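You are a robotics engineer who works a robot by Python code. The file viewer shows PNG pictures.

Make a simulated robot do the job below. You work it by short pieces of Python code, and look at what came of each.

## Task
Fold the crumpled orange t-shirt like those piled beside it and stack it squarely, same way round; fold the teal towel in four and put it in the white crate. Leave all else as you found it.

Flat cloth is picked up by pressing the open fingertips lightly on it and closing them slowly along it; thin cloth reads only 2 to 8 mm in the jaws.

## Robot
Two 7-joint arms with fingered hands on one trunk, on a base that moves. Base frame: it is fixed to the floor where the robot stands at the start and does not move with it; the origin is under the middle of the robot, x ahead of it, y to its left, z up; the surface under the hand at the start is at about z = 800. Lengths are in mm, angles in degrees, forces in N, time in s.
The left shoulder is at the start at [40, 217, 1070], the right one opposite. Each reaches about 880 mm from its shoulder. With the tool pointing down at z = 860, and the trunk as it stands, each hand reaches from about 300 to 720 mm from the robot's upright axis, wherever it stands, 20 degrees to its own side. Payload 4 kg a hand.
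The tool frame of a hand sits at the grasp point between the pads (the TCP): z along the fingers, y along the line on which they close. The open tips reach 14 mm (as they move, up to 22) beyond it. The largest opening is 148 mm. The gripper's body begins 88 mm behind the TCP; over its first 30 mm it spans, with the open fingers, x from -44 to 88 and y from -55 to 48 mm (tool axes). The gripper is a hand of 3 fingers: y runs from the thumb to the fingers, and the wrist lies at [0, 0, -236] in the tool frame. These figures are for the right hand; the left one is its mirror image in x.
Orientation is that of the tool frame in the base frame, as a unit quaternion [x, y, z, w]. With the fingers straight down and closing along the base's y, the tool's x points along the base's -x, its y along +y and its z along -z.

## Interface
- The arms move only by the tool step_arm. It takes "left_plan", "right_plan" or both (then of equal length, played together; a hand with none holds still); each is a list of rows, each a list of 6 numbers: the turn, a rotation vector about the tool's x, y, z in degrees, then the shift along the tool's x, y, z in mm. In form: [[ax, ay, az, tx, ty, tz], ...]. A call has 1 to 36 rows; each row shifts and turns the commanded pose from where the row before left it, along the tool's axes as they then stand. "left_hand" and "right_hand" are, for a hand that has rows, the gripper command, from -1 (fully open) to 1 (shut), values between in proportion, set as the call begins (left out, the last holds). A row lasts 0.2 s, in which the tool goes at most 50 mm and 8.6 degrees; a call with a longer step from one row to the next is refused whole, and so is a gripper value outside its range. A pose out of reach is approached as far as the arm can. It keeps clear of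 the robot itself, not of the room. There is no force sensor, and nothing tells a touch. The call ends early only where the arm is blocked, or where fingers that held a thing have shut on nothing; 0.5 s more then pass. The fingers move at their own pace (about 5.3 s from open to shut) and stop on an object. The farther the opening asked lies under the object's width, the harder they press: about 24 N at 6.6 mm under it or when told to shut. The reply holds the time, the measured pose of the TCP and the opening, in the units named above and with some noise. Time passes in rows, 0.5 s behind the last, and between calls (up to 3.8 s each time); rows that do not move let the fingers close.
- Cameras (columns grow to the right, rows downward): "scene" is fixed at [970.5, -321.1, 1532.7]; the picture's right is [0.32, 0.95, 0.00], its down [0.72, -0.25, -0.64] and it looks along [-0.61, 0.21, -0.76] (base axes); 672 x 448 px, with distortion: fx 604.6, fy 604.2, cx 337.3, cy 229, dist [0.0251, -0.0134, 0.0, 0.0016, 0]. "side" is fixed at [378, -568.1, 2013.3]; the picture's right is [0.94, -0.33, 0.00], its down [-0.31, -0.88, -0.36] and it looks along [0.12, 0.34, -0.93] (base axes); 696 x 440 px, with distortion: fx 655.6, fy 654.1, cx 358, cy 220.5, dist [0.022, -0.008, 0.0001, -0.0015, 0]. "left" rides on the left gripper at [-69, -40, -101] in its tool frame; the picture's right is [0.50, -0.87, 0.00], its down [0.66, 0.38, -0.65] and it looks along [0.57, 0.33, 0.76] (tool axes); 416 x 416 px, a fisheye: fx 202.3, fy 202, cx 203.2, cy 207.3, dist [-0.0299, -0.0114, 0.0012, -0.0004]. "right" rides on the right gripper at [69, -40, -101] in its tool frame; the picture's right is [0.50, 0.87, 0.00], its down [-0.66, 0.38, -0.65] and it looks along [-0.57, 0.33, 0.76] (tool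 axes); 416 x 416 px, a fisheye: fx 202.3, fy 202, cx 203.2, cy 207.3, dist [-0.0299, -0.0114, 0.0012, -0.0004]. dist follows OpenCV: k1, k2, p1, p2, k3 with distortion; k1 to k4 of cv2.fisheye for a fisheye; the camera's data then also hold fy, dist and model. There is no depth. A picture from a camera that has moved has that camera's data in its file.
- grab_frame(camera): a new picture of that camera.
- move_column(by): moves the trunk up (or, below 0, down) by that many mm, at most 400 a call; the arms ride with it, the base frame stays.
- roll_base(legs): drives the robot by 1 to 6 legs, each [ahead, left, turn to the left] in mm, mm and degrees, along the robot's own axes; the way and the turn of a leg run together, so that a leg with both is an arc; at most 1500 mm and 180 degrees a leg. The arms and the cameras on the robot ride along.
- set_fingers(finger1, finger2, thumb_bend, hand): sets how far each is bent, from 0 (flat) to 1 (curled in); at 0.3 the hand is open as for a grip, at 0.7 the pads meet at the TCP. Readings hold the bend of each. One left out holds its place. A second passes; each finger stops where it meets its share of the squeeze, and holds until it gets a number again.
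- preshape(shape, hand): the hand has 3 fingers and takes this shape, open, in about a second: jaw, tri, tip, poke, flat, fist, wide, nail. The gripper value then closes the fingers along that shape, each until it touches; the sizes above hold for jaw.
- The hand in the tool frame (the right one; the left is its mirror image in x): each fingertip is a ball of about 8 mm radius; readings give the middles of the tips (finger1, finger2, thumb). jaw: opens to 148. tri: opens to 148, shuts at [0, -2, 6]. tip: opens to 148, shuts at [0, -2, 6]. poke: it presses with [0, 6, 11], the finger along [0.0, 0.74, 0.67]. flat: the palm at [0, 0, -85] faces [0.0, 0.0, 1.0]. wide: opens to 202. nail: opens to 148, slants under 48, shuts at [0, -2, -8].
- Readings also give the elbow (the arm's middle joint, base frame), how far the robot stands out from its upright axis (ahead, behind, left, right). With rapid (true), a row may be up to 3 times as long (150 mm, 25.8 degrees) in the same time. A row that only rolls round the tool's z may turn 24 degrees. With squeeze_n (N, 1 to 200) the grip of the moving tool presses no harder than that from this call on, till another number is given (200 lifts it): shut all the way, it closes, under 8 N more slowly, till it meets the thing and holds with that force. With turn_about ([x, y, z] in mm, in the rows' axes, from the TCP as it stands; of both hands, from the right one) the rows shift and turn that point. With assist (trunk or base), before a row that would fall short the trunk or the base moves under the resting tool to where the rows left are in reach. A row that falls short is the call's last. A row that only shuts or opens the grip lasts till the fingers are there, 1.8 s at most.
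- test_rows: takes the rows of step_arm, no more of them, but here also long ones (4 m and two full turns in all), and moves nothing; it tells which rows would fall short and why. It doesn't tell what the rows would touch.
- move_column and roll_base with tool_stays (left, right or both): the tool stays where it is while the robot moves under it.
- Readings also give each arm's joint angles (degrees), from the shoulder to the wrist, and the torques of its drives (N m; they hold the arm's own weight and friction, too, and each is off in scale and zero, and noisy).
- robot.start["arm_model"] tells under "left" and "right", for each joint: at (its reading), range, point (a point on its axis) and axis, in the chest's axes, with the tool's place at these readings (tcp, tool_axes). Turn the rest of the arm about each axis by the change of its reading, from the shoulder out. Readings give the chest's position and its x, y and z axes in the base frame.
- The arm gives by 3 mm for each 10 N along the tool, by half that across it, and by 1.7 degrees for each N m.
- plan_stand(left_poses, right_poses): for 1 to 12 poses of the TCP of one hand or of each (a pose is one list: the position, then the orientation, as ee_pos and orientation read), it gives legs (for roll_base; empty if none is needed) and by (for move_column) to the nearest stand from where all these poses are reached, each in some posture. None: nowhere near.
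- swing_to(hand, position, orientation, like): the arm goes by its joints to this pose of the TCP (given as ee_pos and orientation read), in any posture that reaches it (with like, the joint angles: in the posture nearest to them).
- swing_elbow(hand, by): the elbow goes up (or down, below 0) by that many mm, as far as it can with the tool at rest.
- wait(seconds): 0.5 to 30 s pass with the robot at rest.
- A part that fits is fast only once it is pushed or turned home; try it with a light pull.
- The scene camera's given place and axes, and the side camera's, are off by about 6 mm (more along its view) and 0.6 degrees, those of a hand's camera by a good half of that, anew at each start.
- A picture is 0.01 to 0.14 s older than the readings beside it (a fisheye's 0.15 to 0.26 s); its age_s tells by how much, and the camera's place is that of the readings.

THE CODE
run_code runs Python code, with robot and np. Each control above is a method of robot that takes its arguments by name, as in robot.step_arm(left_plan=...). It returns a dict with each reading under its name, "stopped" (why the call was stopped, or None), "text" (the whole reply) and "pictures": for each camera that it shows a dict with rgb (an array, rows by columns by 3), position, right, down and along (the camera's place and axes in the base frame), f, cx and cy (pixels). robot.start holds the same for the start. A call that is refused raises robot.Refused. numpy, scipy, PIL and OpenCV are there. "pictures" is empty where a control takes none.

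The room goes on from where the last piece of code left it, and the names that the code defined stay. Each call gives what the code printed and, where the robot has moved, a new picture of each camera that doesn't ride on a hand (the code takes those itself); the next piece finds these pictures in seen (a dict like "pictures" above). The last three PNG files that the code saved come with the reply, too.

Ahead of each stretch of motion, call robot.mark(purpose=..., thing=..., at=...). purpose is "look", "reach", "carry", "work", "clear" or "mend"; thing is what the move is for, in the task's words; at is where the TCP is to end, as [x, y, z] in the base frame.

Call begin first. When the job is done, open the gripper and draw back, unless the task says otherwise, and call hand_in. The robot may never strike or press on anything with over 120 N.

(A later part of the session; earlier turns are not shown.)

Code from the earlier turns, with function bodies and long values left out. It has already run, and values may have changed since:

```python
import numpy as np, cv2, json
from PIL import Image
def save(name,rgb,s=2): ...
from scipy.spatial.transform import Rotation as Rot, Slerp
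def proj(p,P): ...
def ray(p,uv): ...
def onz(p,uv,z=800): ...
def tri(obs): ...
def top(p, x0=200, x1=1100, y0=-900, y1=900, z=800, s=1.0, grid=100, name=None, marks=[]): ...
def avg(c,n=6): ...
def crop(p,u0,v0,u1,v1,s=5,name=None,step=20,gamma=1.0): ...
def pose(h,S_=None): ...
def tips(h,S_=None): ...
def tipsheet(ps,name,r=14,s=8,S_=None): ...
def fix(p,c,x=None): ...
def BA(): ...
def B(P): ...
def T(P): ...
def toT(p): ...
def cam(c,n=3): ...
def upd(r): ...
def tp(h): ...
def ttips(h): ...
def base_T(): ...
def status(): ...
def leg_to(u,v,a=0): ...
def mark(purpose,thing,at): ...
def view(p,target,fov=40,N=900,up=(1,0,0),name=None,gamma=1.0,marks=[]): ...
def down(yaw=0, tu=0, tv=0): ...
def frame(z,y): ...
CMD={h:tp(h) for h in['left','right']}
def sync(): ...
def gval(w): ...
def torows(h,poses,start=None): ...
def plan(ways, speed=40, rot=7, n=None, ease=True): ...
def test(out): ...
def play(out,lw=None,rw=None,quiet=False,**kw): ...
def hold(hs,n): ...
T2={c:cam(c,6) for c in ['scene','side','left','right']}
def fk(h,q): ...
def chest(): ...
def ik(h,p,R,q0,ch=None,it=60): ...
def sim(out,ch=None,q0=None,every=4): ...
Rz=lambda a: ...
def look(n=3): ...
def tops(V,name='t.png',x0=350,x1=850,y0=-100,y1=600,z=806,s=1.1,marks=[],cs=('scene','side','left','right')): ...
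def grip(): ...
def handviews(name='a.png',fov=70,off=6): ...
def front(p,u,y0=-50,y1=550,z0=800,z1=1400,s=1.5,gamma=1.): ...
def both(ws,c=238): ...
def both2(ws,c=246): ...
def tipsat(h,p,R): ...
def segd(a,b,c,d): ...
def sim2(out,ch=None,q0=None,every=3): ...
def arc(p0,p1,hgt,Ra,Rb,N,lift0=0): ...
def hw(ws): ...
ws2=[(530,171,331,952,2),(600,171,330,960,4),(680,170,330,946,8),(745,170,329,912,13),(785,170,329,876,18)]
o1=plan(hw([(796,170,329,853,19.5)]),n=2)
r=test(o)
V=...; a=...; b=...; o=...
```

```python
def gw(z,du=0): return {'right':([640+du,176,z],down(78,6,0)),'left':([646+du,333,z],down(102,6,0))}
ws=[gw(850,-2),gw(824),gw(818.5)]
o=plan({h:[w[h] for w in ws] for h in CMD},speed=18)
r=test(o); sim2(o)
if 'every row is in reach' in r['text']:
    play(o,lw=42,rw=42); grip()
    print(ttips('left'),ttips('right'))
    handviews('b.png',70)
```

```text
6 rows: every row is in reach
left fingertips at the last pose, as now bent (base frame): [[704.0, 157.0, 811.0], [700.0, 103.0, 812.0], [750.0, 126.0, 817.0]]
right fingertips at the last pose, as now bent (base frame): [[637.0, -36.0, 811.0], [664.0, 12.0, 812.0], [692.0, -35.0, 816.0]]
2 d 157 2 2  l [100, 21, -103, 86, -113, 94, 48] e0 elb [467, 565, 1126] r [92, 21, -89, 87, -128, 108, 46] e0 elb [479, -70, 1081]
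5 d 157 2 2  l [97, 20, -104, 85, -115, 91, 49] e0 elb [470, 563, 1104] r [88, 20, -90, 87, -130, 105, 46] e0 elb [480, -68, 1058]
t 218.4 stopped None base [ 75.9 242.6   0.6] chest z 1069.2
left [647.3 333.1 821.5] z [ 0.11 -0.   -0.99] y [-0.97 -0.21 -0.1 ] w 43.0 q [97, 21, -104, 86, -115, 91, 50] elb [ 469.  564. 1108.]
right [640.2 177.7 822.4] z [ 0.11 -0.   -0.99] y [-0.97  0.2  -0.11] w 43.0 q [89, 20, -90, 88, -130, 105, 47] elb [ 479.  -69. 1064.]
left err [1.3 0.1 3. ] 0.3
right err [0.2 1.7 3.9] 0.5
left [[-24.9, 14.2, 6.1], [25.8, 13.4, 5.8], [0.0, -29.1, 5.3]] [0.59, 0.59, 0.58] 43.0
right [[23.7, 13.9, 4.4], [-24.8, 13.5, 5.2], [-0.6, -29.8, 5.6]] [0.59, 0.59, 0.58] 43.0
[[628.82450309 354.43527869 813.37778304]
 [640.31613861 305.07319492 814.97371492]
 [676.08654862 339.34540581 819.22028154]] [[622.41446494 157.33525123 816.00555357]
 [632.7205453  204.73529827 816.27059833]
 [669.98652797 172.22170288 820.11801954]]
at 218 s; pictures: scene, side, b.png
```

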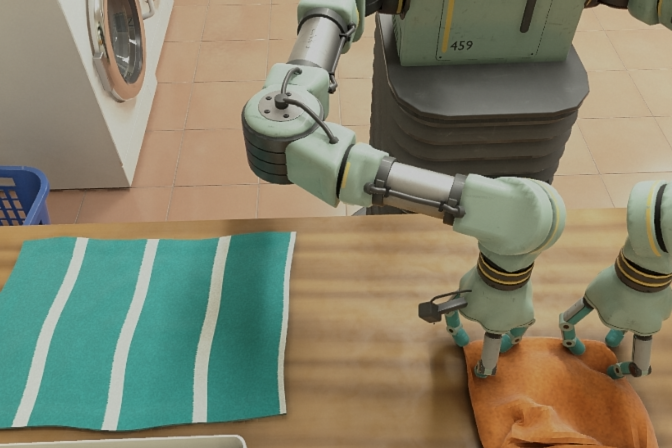

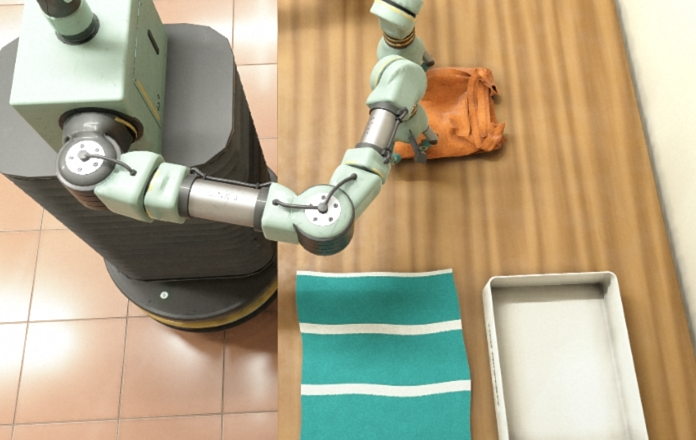

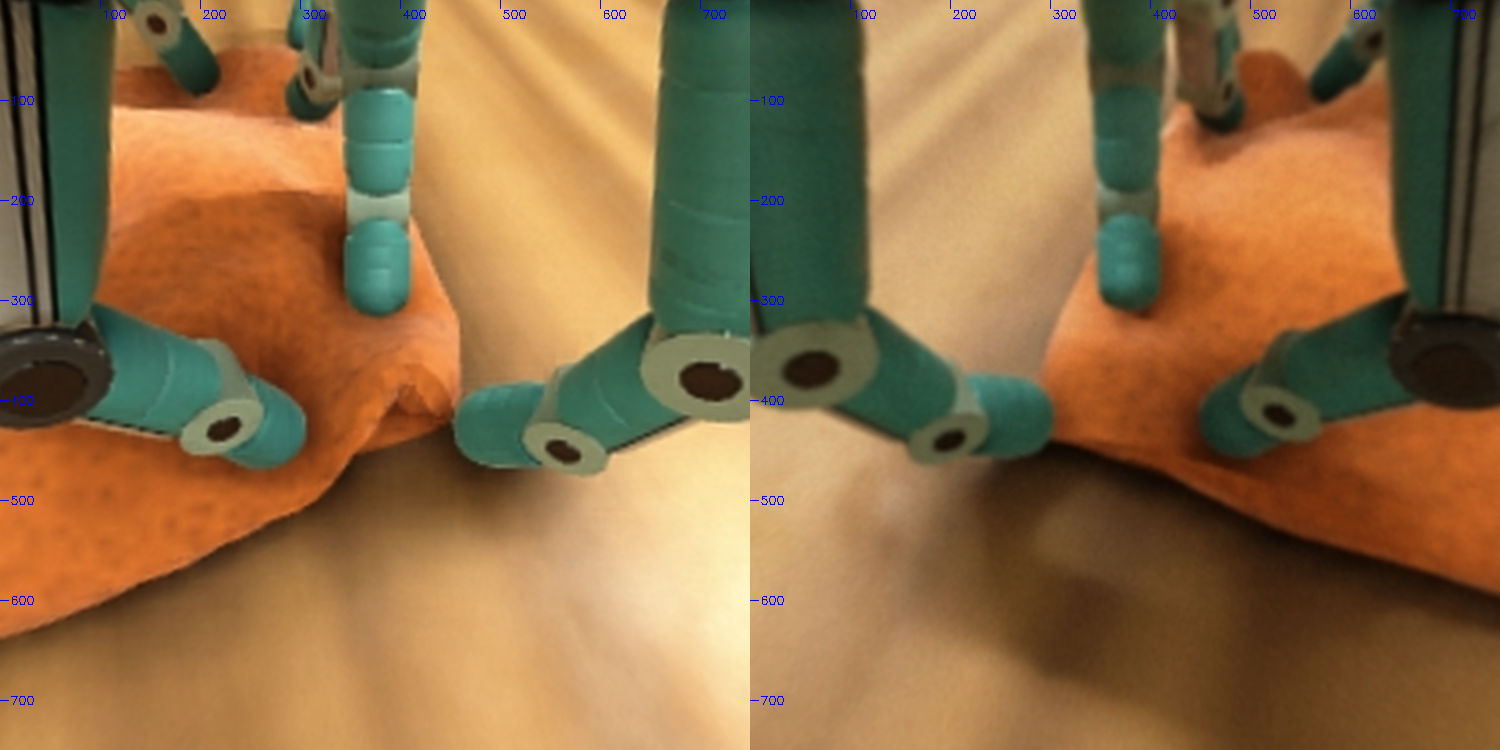

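```python
play(hold(['left','right'],2),lw=0,rw=0); grip()
handviews('b.png',80)
V=look(2)
tops(V,'c.png',550,900,100,400,820,2.2,cs=('scene','side'))
```

```text
t 221.1 stopped None base [ 75.9 242.6   0.6] chest z 1069.1
left [647.8 333.  821. ] z [ 0.11  0.   -0.99] y [-0.97 -0.21 -0.1 ] w 6.2 q [97, 21, -104, 86, -115, 91, 50] elb [ 469.  564. 1108.]
right [640.4 178.1 821.4] z [ 0.11 -0.   -0.99] y [-0.97  0.2  -0.11] w 7.4 q [89, 20, -90, 88, -130, 105, 47] elb [ 479.  -68. 1063.]
left err [1.8 0.  2.5] 0.2
right err [0.4 2.1 2.9] 0.6
left [[-5.1, 7.9, 7.8], [13.8, 6.7, 2.2], [0.2, -8.3, 5.4]] [0.7, 0.68, 0.7] 6.2
right [[6.2, 8.8, 6.1], [-11.9, 6.9, 1.1], [0.7, -5.8, 5.1]] [0.69, 0.69, 0.71] 7.4
at 223 s; pictures: scene, side, b.png, c.png
```

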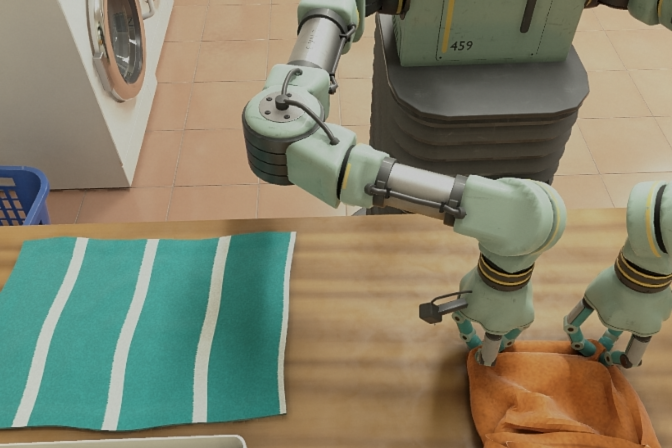

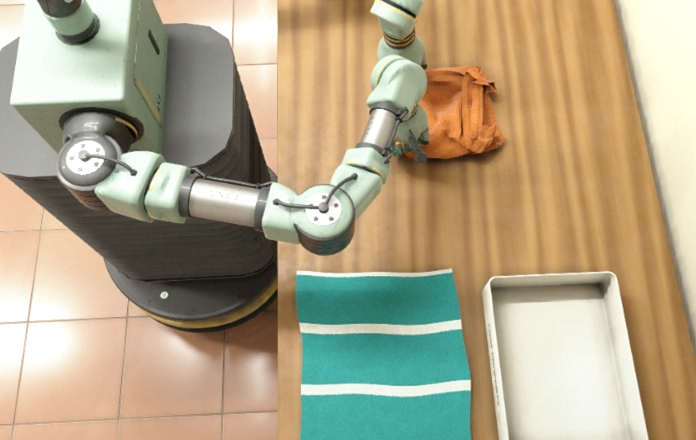

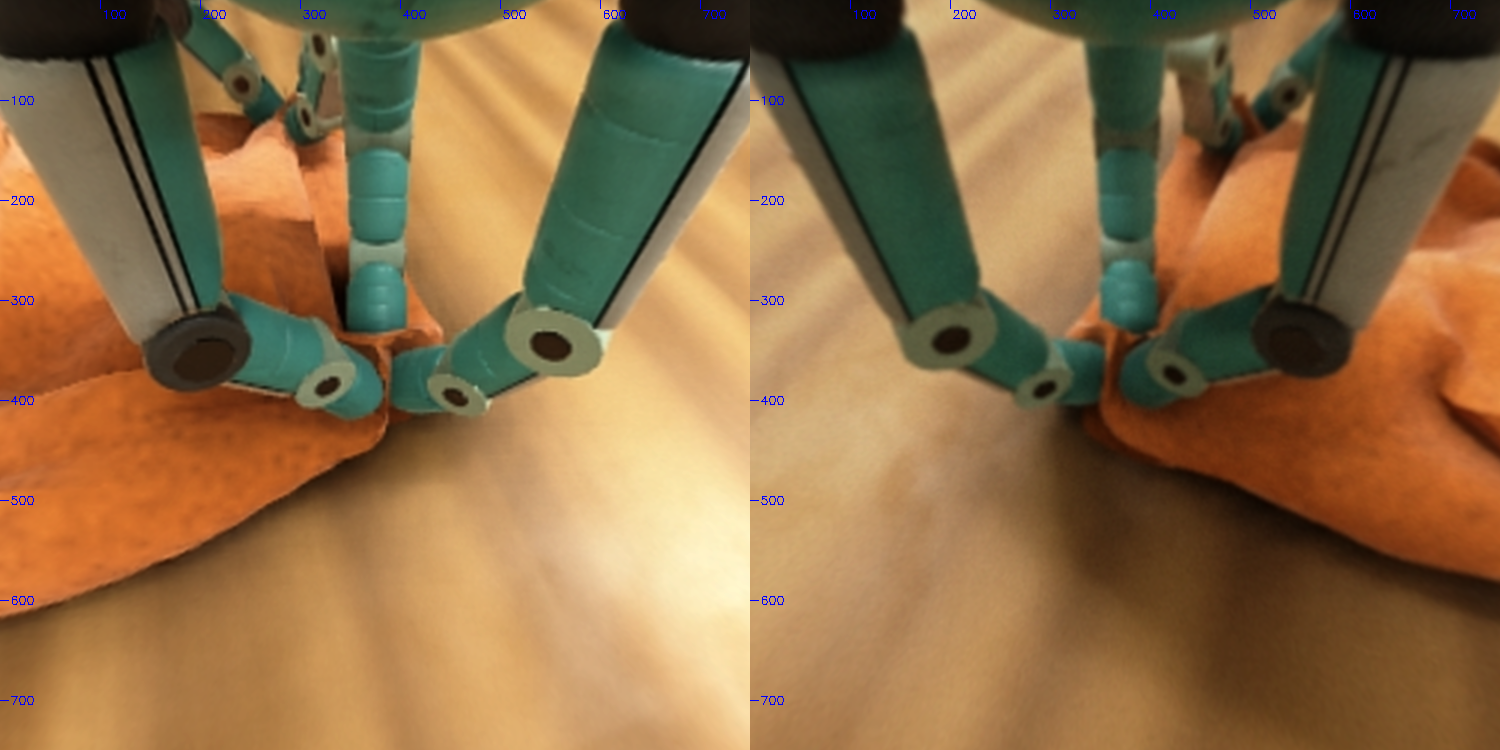

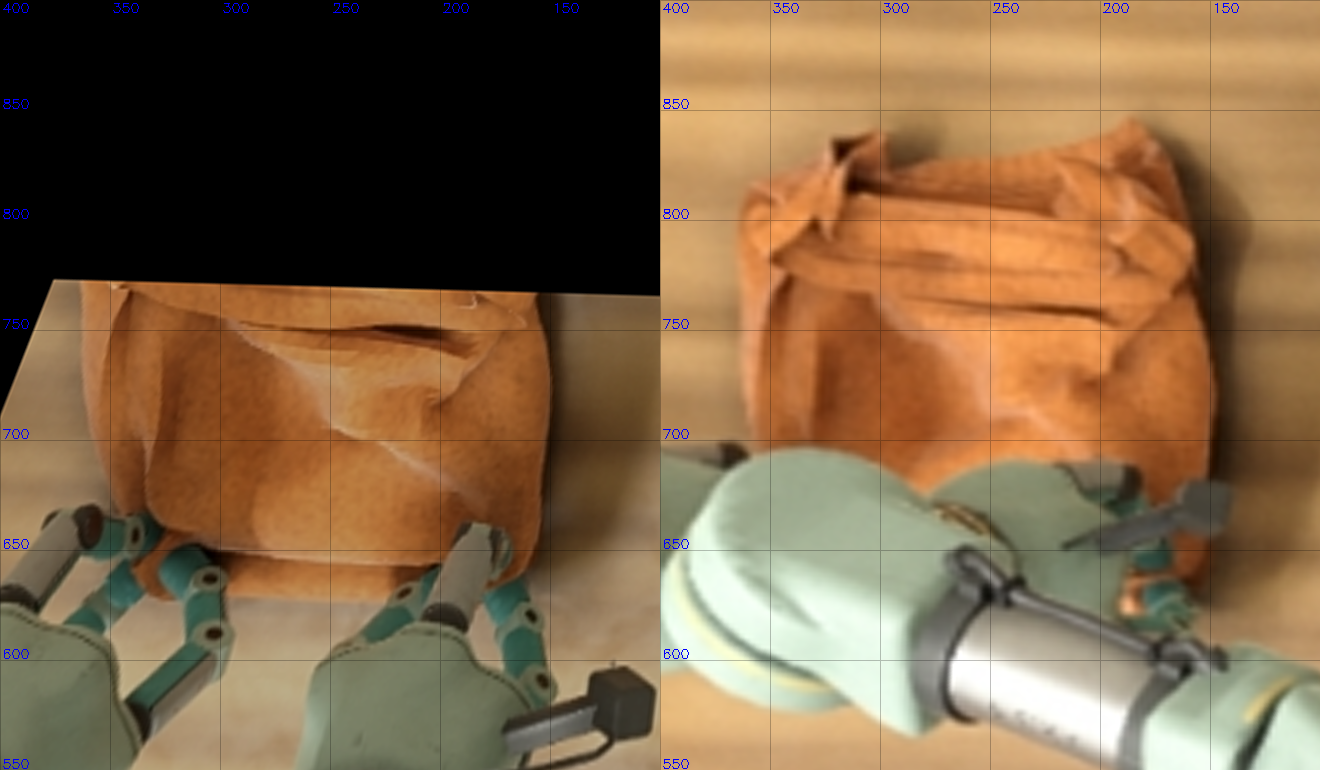

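```python
def gw(u,z,tu,c=254.5,hw_=78.5,du=3): return {'right':([u-du,c-hw_,z],down(78,tu,0)),'left':([u+du,c+hw_,z],down(102,tu,0))}
def mk(ws): return {h:[w[h] for w in ws] for h in CMD}
ws=[gw(646,850,6),gw(655,920,8,254,79,2),gw(645,1000,8,252,80,1),gw(605,1075,6,249,80,0),gw(540,1120,5,247,80,0)]
o=plan(mk(ws),speed=24)
r=test(o); sim2(o)
if 'every row is in reach' in r['text']:
    mark('carry','orange t-shirt',[680,710,865])
    play(o); grip()
    V=look(2)
    a=view(V['left'],[540,247,980],fov=80,N=800,up=(1,0,0),gamma=1.4)['im']; b=view(V['right'],[540,247,980],fov=80,N=800,up=(1,0,0),gamma=1.2)['im']
    Image.fromarray(np.hstack([a,b])).save('a.png')
    Image.fromarray(cv2.resize(np.hstack([V['left']['rgb'],V['right']['rgb']]),None,fx=2,fy=2,interpolation=cv2.INTER_CUBIC)).save('b.png')
    crop(V['scene'],440,60,672,330,4,'c.png')
```

```text
16 rows: every row is in reach
left fingertips at the last pose, as now bent (base frame): [[607.0, 160.0, 1113.0], [605.0, 142.0, 1118.0], [622.0, 154.0, 1115.0]]
right fingertips at the last pose, as now bent (base frame): [[555.0, 1.0, 1113.0], [566.0, 16.0, 1119.0], [571.0, -1.0, 1116.0]]
2 d 157 2 2  l [103, 20, -103, 84, -112, 95, 45] e0 elb [465, 560, 1140] r [94, 20, -90, 85, -127, 109, 43] e0 elb [479, -65, 1097]
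5 d 159 2 2  l [109, 19, -102, 81, -109, 100, 41] e0 elb [455, 556, 1182] r [102, 19, -89, 82, -124, 113, 39] e0 elb [473, -62, 1143]
8 d 160 2 2  l [117, 19, -102, 79, -105, 107, 36] e0 elb [440, 551, 1223] r [109, 19, -89, 80, -121, 119, 34] e0 elb [461, -58, 1188]
11 d 160 2 2  l [124, 19, -101, 80, -102, 114, 33] e0 elb [418, 551, 1262] r [117, 19, -88, 80, -117, 126, 31] e0 elb [443, -61, 1230]
14 d 160 2 2  l [129, 21, -98, 86, -99, 119, 36] e0 elb [393, 564, 1290] r [122, 21, -86, 87, -114, 132, 34] e0 elb [423, -74, 1258]
15 d 160 2 2  l [130, 21, -98, 88, -98, 120, 37] e0 elb [389, 567, 1294] r [123, 22, -85, 88, -113, 133, 35] e0 elb [420, -77, 1261]
t 227.5 stopped None base [ 75.9 242.6   0.6] chest z 1069.1
left [ 541.5  326.7 1119.5] z [ 0.09 -0.   -1.  ] y [-0.97 -0.21 -0.09] w 5.5 q [131, 22, -97, 89, -98, 119, 38] elb [ 386.  569. 1296.]
right [ 541.2  169.1 1120.3] z [ 0.09 -0.   -1.  ] y [-0.97  0.21 -0.09] w 6.9 q [122, 21, -84, 89, -114, 134, 36] elb [ 421.  -76. 1260.]
left err [ 1.5 -0.3 -0.5] 0.4
right err [1.2 2.1 0.3] 0.1
left [[-5.6, 8.5, 6.6], [12.5, 6.0, 1.3], [-0.6, -6.8, 5.8]] [0.69, 0.68, 0.7] 5.5
right [[4.2, 9.0, 5.8], [-11.9, 6.9, 1.1], [0.7, -5.8, 5.1]] [0.69, 0.69, 0.71] 6.9
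at 228 s; pictures: scene, side, a.png, b.png, c.png
```

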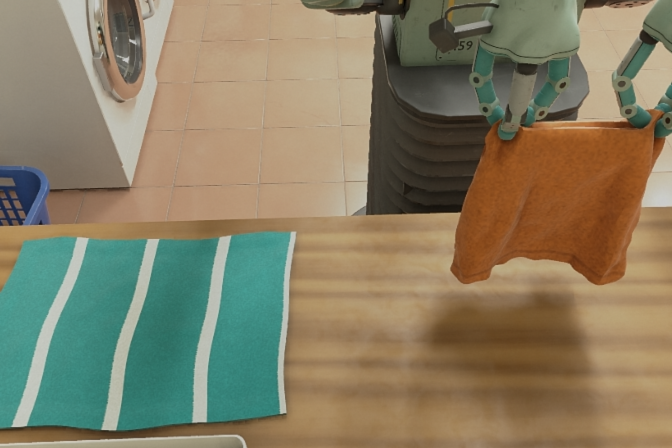

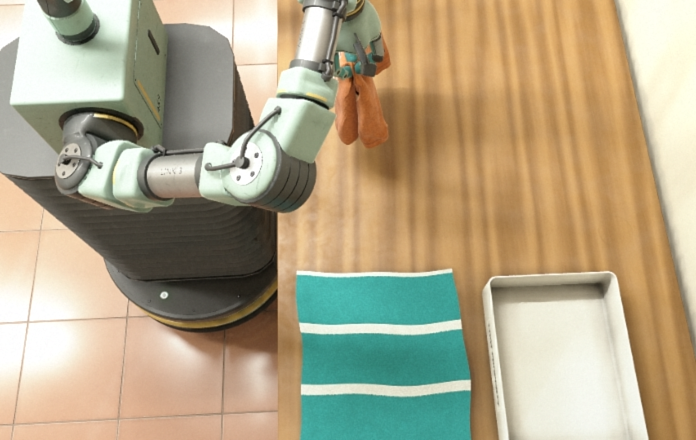

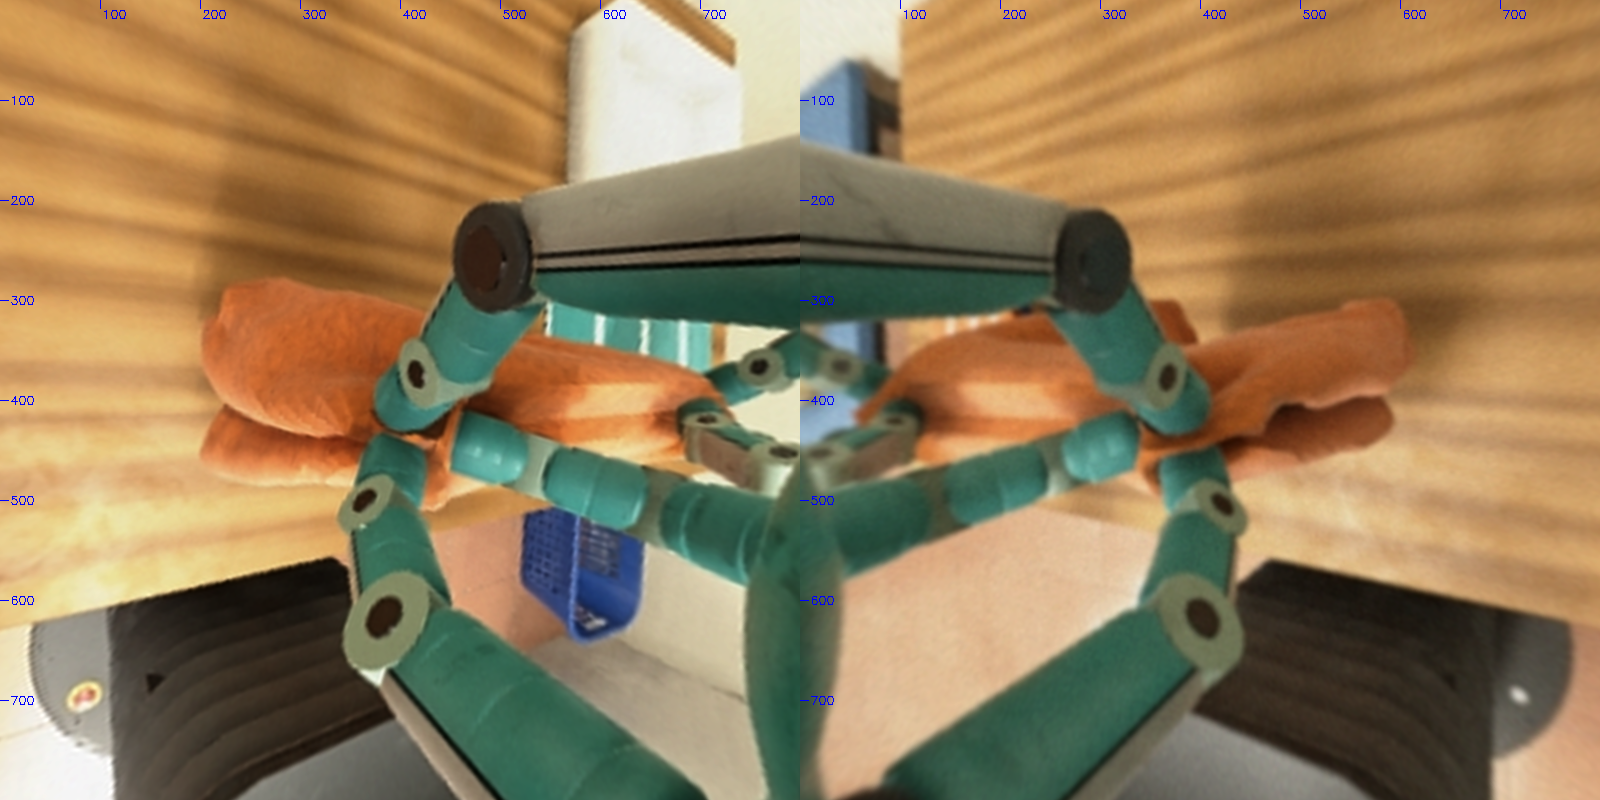

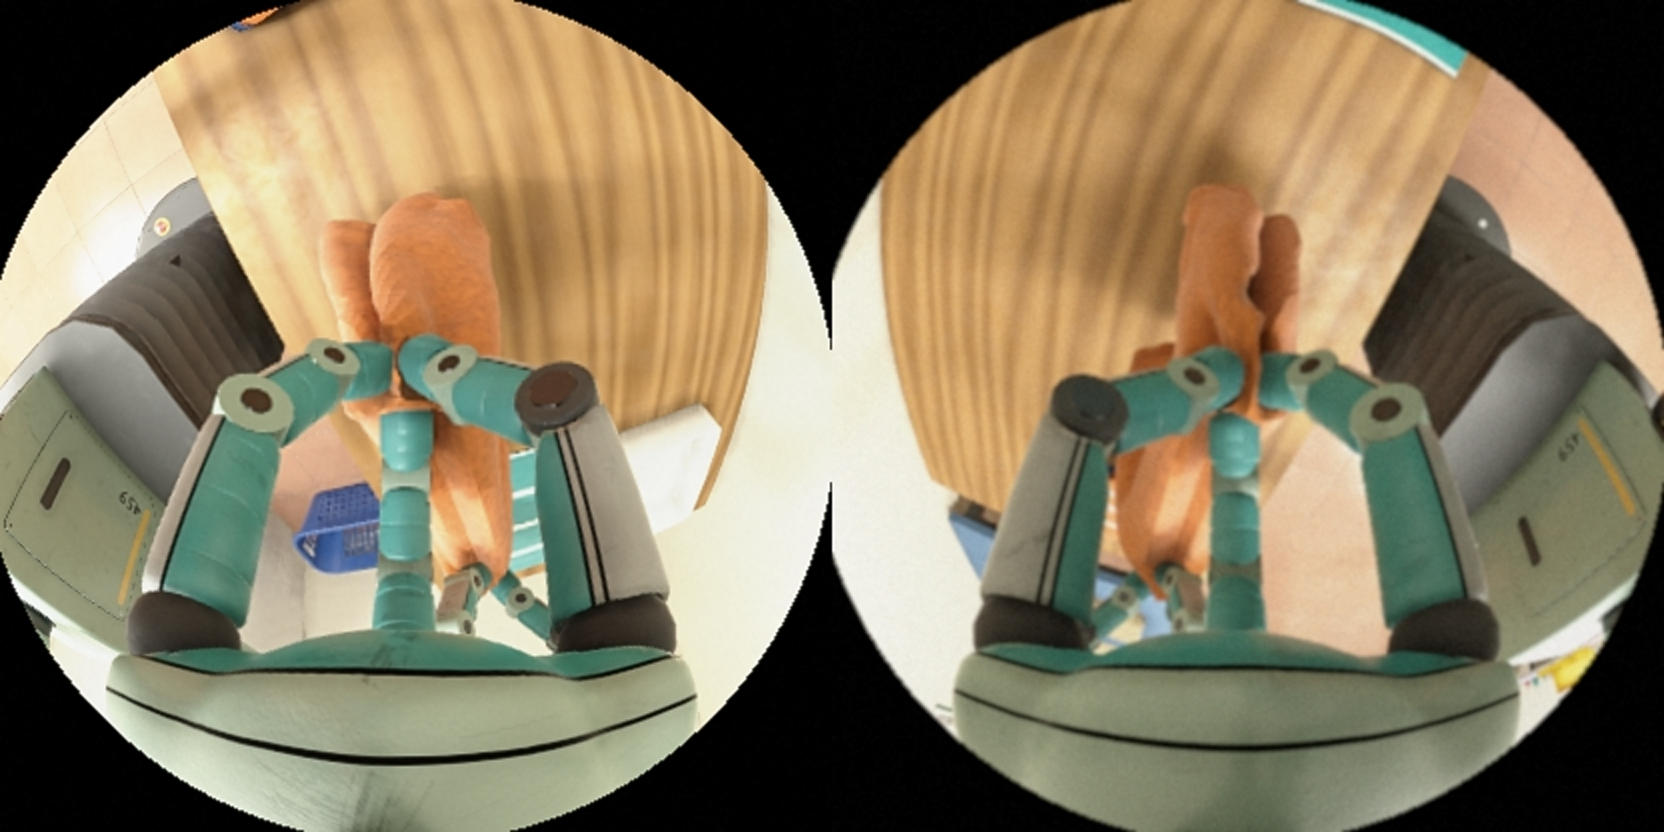

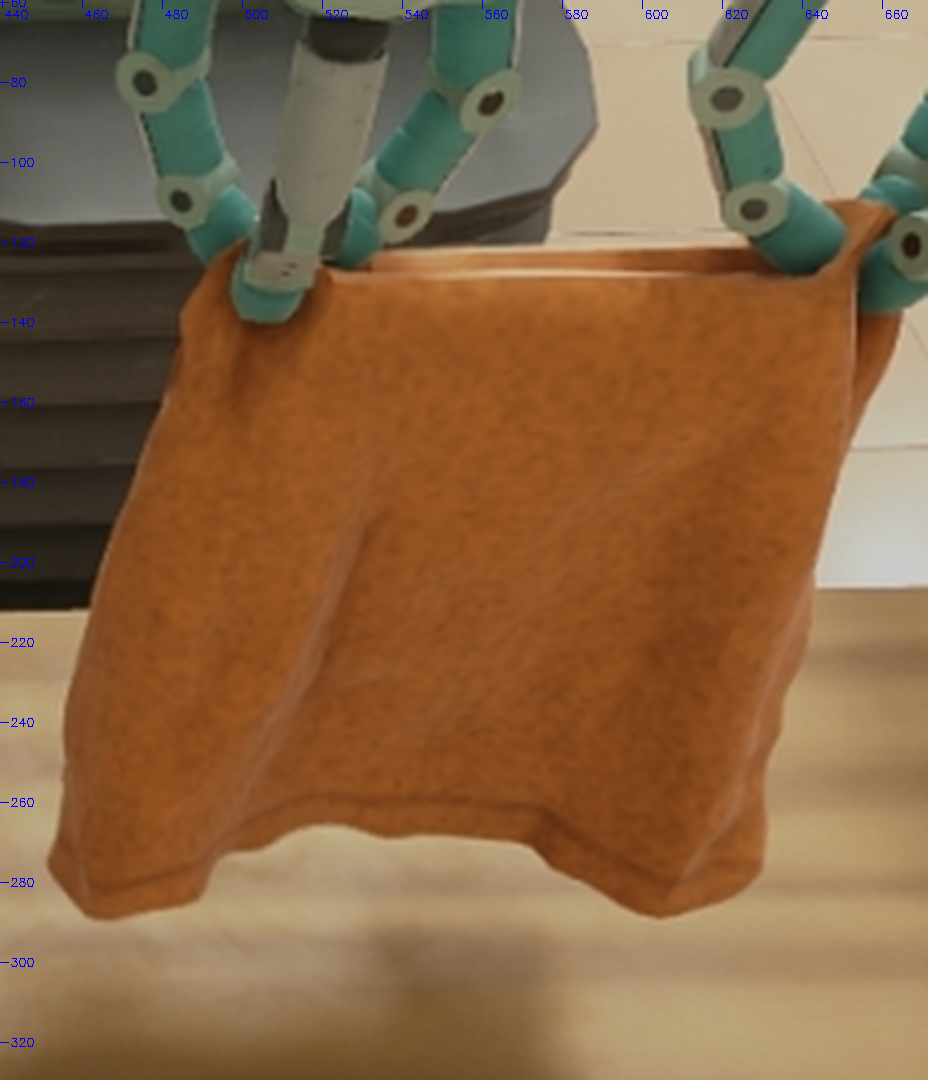

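```python
crop(V['side'],310,20,420,170,7,'c.png')
print(tri([(V['scene'],(465,287)),(V['side'],(374,147)),(V['right'],(196,94))]))
print(tri([(V['side'],(347,143)),(V['right'],(223,108))]))
print(tri([(V['scene'],(622,282)),(V['left'],(215,98))]))
for uv in [(175,111),(165,113)]:
    o_,d_=V['left']['position'],ray(V['left'],uv)
    print(d_)
top(T2['left'],400,850,480,980,z=839,s=2,grid=50,name='a.png')
Image.fromarray(cv2.resize(np.hstack([T2['left']['rgb'],T2['right']['rgb']]),None,fx=2,fy=2,interpolation=cv2.INTER_CUBIC)).save('b.png')
print(T2['left']['position'],T2['right']['position'])
```

```text
(array([577.83474734, 152.78658434, 875.97117194]), [5.009325249098967, 3.4636621554898124, 4.293320751454445])
(array([526.434746  , 158.28025564, 880.88818943]), [3.449102710346472, 3.449102710346578])
(array([589.1634842 , 344.34007762, 902.82360965]), [6.551983909963405, 6.551983909963324])
[[-0.1083379  -0.17703667 -0.97822335]]
[[-0.15590845 -0.16740059 -0.97348323]]
[ 652.65868967  552.63520809 1151.9002576 ] [622.93151731  76.14412166 974.33776617]
at 228 s; pictures: c.png, a.png, b.png
```

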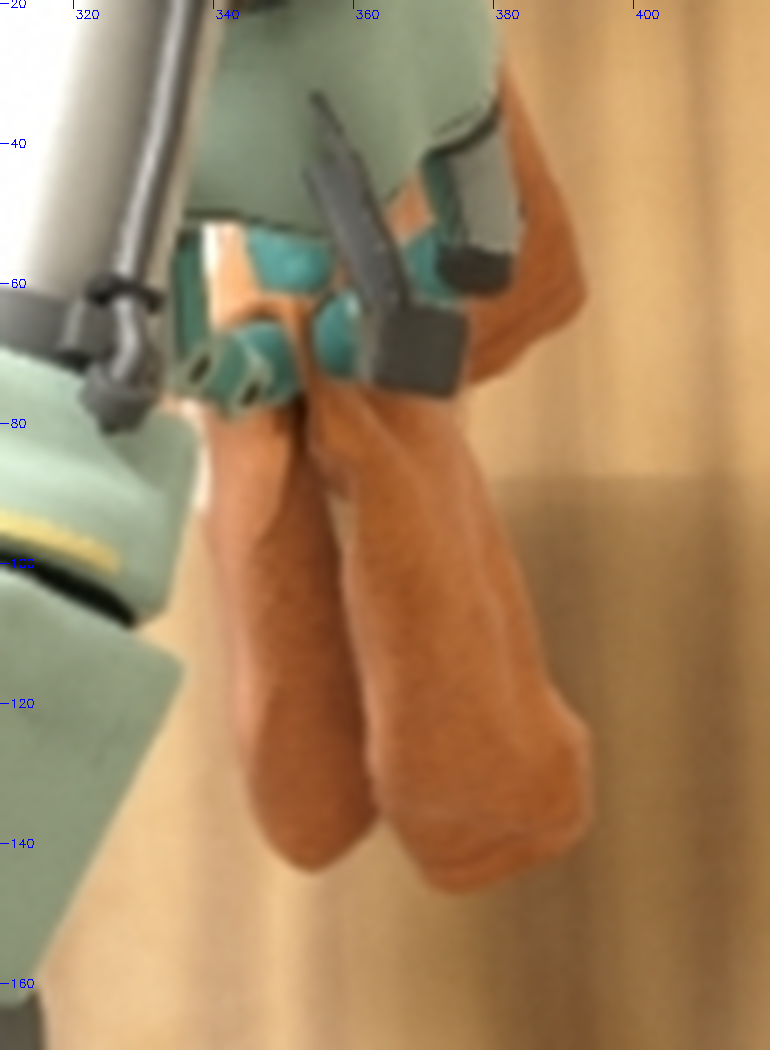

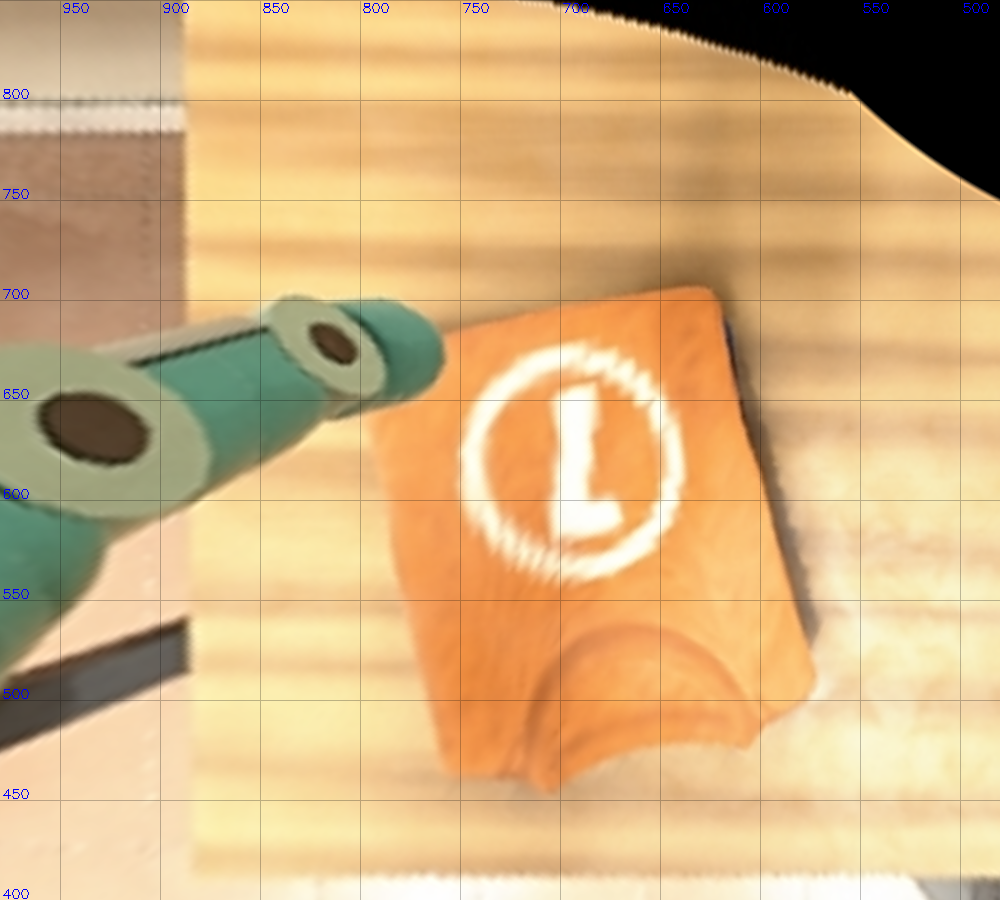

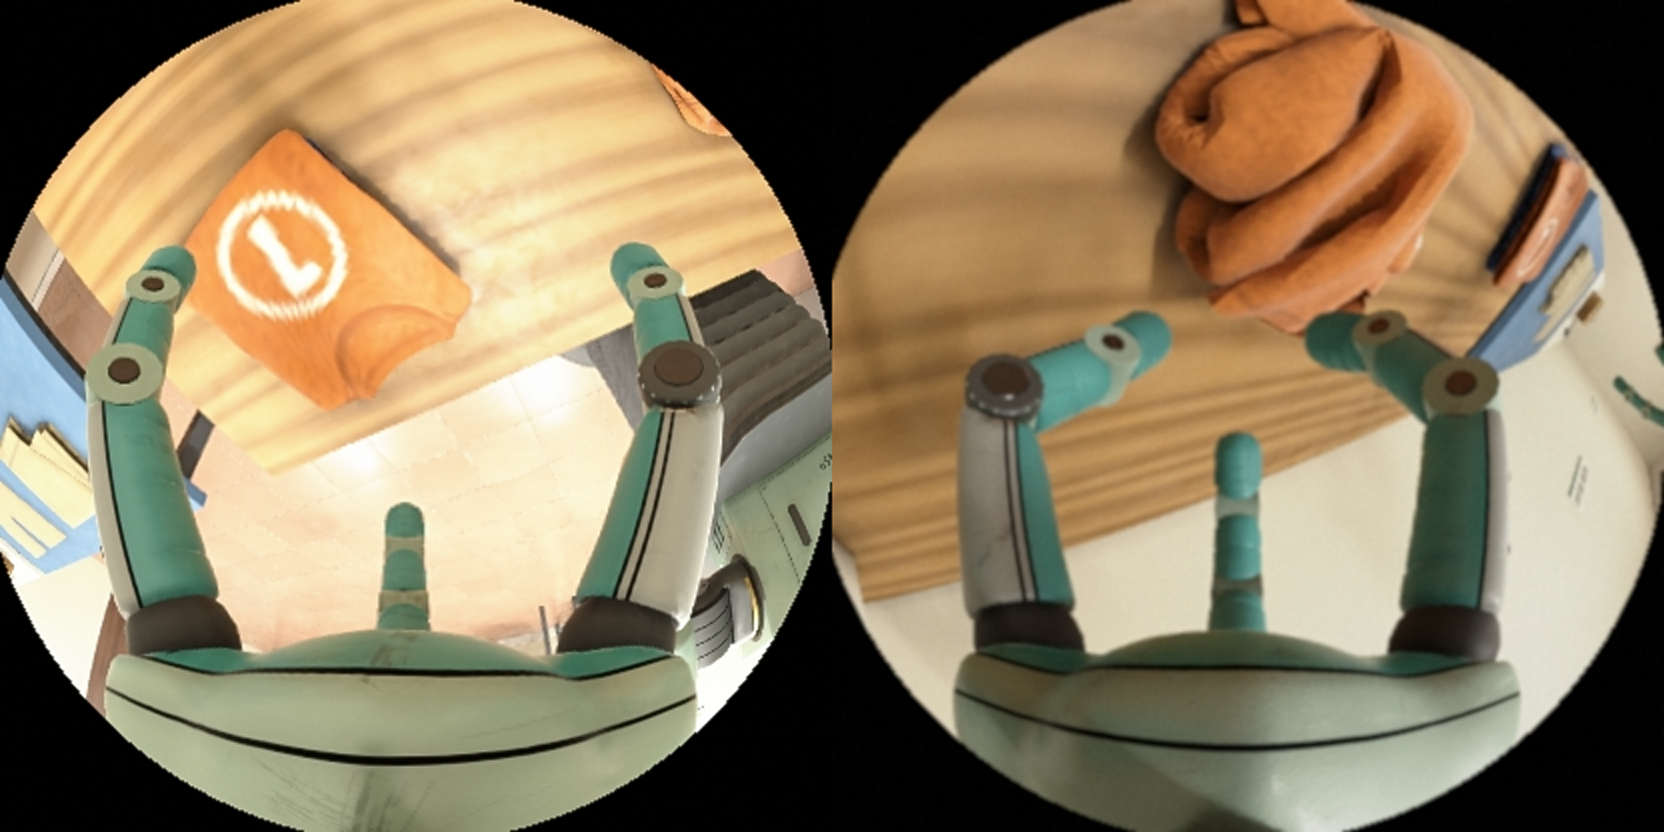

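```python
o=plan(mk([gw(420,1112,3,246,80,0)]),speed=24)
r=test(o); sim2(o)
print(leg_to(90,574,13))
if 'every row is in reach' in r['text']:
    play(o)
    r=upd(robot.roll_base(legs=[leg_to(90,574,13)])); print(r['text'][:400]); sync(); status(); grip()
    V=look(3)
    tops(V,'a.png',380,800,500,900,839,2,cs=('left','right'))
    Image.fromarray(cv2.resize(np.hstack([V['left']['rgb'],V['right']['rgb']]),None,fx=2,fy=2,interpolation=cv2.INTER_CUBIC)).save('b.png')
```

```text
7 rows: every row is in reach
left fingertips at the last pose, as now bent (base frame): [[491.0, 194.0, 1105.0], [491.0, 176.0, 1110.0], [506.0, 187.0, 1107.0]]
right fingertips at the last pose, as now bent (base frame): [[440.0, 36.0, 1105.0], [451.0, 50.0, 1111.0], [456.0, 33.0, 1107.0]]
2 d 160 2 2  l [131, 24, -93, 98, -95, 119, 46] e0 elb [380, 584, 1296] r [121, 24, -79, 99, -112, 136, 44] e0 elb [420, -90, 1254]
5 d 160 2 2  l [132, 26, -88, 109, -91, 119, 57] e0 elb [373, 597, 1296] r [120, 24, -71, 109, -108, 137, 55] e0 elb [421, -95, 1248]
6 d 160 2 2  l [132, 27, -87, 111, -90, 118, 59] e0 elb [372, 599, 1297] r [119, 24, -70, 111, -107, 138, 57] e0 elb [422, -95, 1247]
[53.3306791563735, 327.99363369774875, 12.399999999999999]
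t 231.7 stopped None base [ 75.9 242.6   0.6] chest z 1069.1
left [ 422.2  325.3 1111.7] z [ 0.06 -0.   -1.  ] y [-0.97 -0.21 -0.06] w 5.5 q [132, 27, -86, 111, -90, 118, 60] elb [ 369.  598. 1298.]
right [ 421.5  168.2 1112.2] z [ 0.06 -0.   -1.  ] y [-0.98  0.2  -0.06] w 6.9 q [120, 24, -70, 111, -106, 137, 58] elb [ 420.  -93. 1252.]
left err [ 2.2 -0.7 -0.3] 0.6
right err [1.5 2.2 0.2] 0.5
time: 234.4
left_ee_pos: [606.8, 575.7, 1111.6]
left_orientation: [0.753, -0.657, 0.024, -0.016]
left_gripper_width: 5.5
left_shape: jaw
left_bend: [0.69, 0.68, 0.7]
left_fingertips: [[-5.6, 8.5, 6.6], [12.5, 6.0, 1.3], [-0.6, -6.8, 5.8]]
left_joint angles: [131.9, 26.7, -86.2, 111.2, -90.1, 118.2, 59.8]
left_joint torques: [12.74, -0.14, 3.95, -2.94, 0.12, 0.59, 0.07]
left_elbow: [576.0, 851.0, 1
t 234.4 stopped None base [ 95.1 569.9  13.1] chest z 1069.1
left [ 410.7  728.7 1111.6] z [ 0.06  0.01 -1.  ] y [-0.91 -0.42 -0.06] w 5.5 q [132, 27, -86, 111, -90, 118, 60] elb [ 300.  983. 1298.]
right [ 443.6  574.7 1112.1] z [ 0.06  0.01 -1.  ] y [-1.   -0.01 -0.06] w 6.9 q [120, 24, -70, 111, -106, 137, 58] elb [ 499.  319. 1252.]
left [[-5.6, 8.5, 6.6], [12.5, 6.0, 1.3], [-0.6, -6.8, 5.8]] [0.69, 0.68, 0.7] 5.5
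right [[4.2, 9.0, 5.8], [-11.9, 6.9, 1.1], [0.7, -5.8, 5.1]] [0.69, 0.69, 0.71] 6.9
at 235 s; pictures: scene, side, a.png, b.png
```

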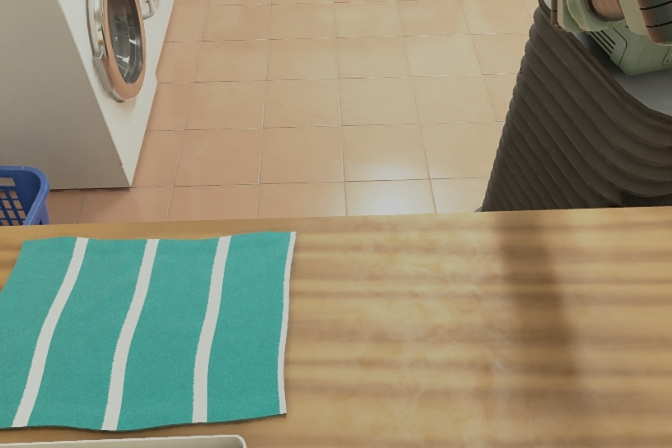

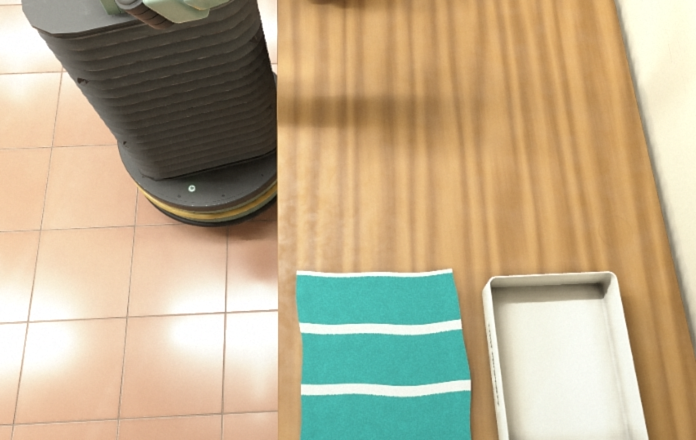

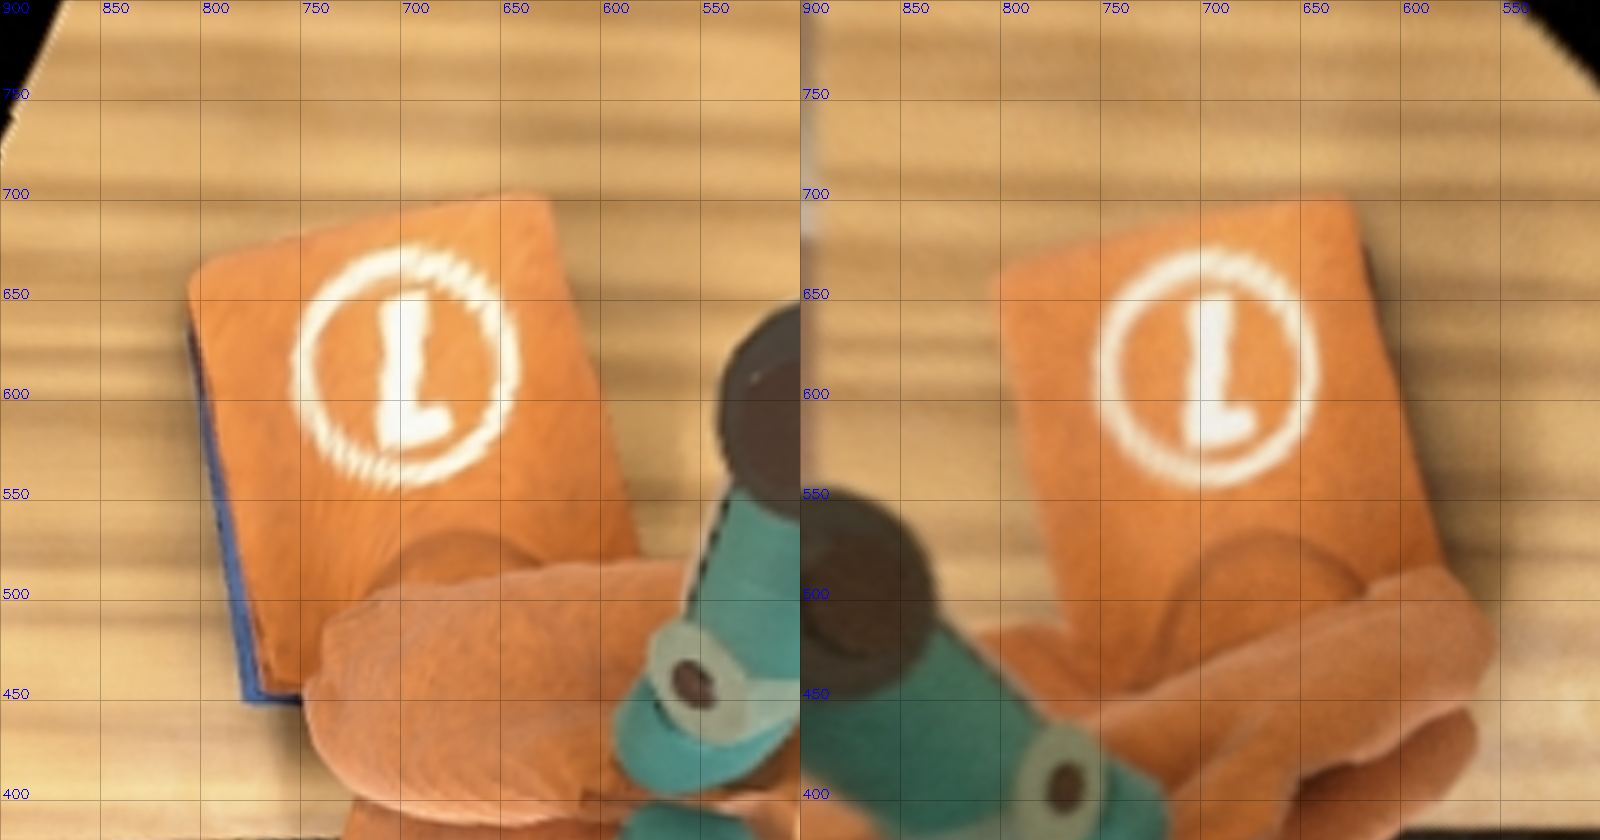

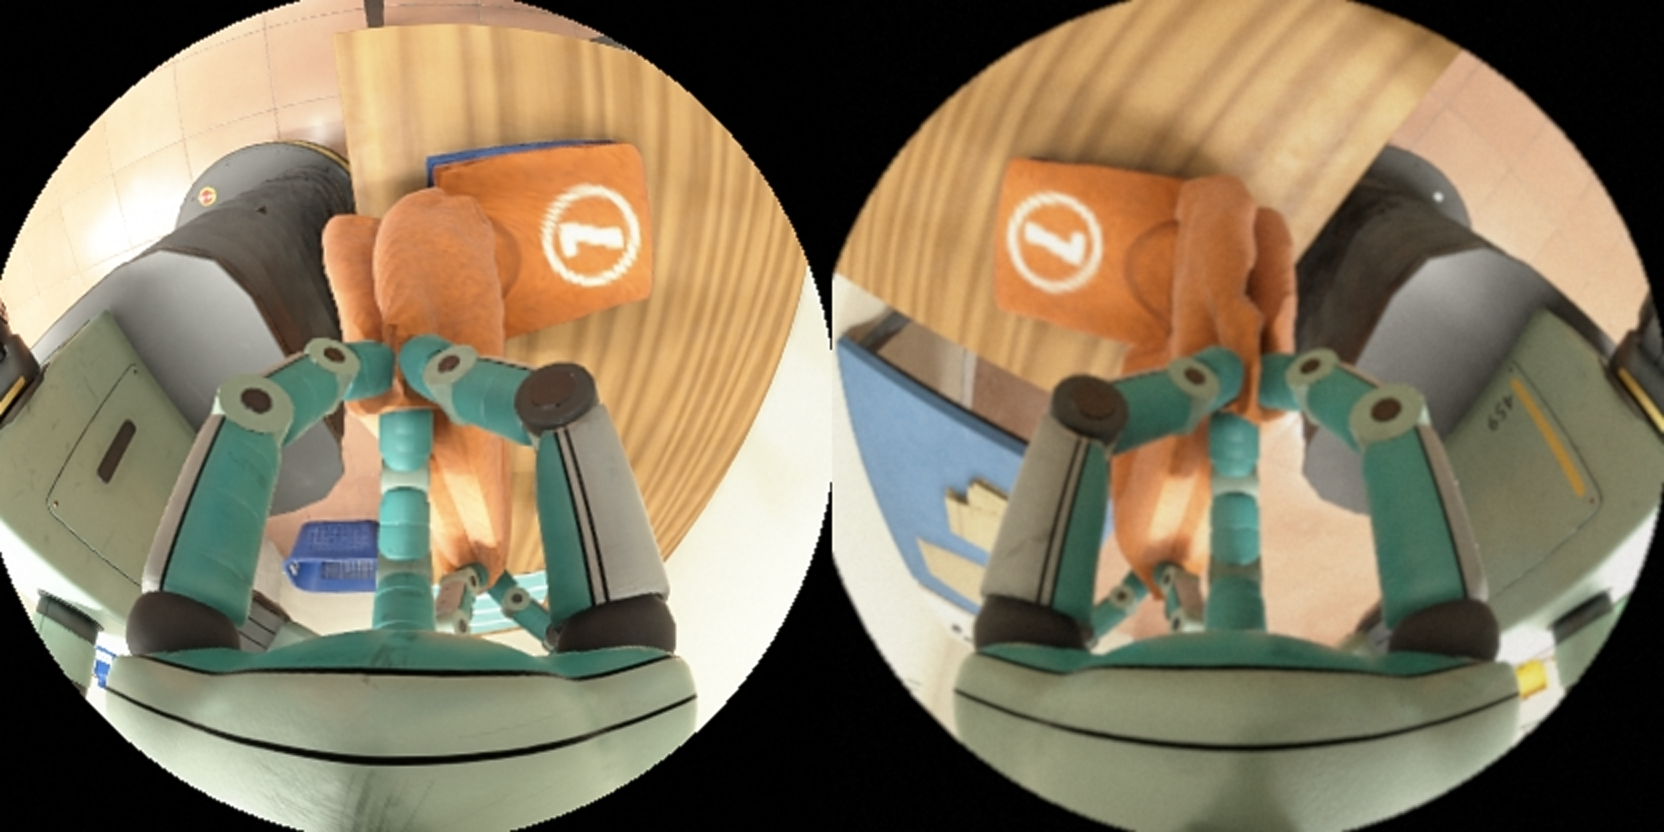

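```python
PO=np.array([583.,692,0]); PA=12.7; RP=Rot.from_euler('z',PA,degrees=True)
def PT(p): return PO+RP.apply(np.array(p,float))
def TP(p): return RP.inv().apply(np.array(p,float)-PO)
def toP(c):
    q=dict(c); q['position']=TP(c['position'])
    for k in ('right','down','along'): q[k]=RP.inv().apply(c[k])
    return q
def pw(a,z,tu,l=0,hw_=79,da=0): return {'right':(PT([a-da,l-hw_,z]),RP*down(78,tu,0)),'left':(PT([a+da,l+hw_,z]),RP*down(102,tu,0))}
def ptops(V,name,z=839,s=2.2,cs=('left','right'),x0=-220,x1=180):
    ims=[]
    for c in cs:
        im=top(toP(V[c]),x0,x1,-180,180,z=z,s=s,grid=50)
        cv2.rectangle(im,(int((180-94)*s),int((x1-105)*s)),(int((180+94)*s),int((x1+103)*s)),(0,255,0),1); ims.append(im)
    Image.fromarray(np.hstack(ims)).save(name)
ptops(V,'a.png')
VP0=V
print([TP(tp(h)[0]) for h in CMD])
ws=[pw(-168,1085,3,-2),pw(-155,1062,2),pw(-110,1054,0),pw(-45,1021,-3),pw(35,961,-6),pw(80,901,-8),pw(100,868,-9)]
o=plan(mk(ws),speed=22); r=test(o); sim2(o)
```

```text
[array([-160.02574697,   73.65680845, 1111.6       ]), array([-161.74785944,  -83.83949096, 1112.1       ])]
19 rows: every row is in reach
left fingertips at the last pose, as now bent (base frame): [[857.0, 565.0, 863.0], [862.0, 547.0, 867.0], [872.0, 562.0, 862.0]]
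right fingertips at the last pose, as now bent (base frame): [[843.0, 401.0, 863.0], [851.0, 416.0, 867.0], [859.0, 402.0, 862.0]]
2 d 158 2 2  l [126, 28, -88, 116, -92, 113, 64] e0 elb [319, 997, 1267] r [113, 24, -71, 116, -109, 133, 63] e0 elb [519, 324, 1213]
5 d 158 2 2  l [123, 26, -94, 104, -96, 114, 52] e0 elb [336, 988, 1254] r [112, 24, -79, 104, -112, 131, 50] e0 elb [523, 327, 1205]
8 d 158 2 2  l [119, 23, -99, 92, -98, 113, 42] e0 elb [360, 975, 1232] r [109, 22, -85, 92, -114, 128, 40] e0 elb [531, 342, 1188]
11 d 158 2 2  l [114, 18, -104, 79, -99, 112, 33] e0 elb [386, 954, 1206] r [106, 18, -89, 79, -115, 125, 31] e0 elb [538, 366, 1167]
14 d 158 2 2  l [108, 14, -107, 66, -100, 111, 25] e0 elb [410, 929, 1173] r [101, 14, -93, 66, -116, 122, 23] e0 elb [544, 395, 1140]
17 d 158 2 2  l [101, 8, -110, 51, -100, 110, 16] e0 elb [432, 897, 1131] r [96, 8, -96, 51, -116, 119, 15] e0 elb [544, 432, 1106]
18 d 158 2 2  l [100, 7, -110, 47, -100, 110, 14] e0 elb [436, 890, 1123] r [95, 7, -96, 47, -116, 118, 13] e0 elb [544, 440, 1100]
at 236 s; pictures: scene, side, a.png
```

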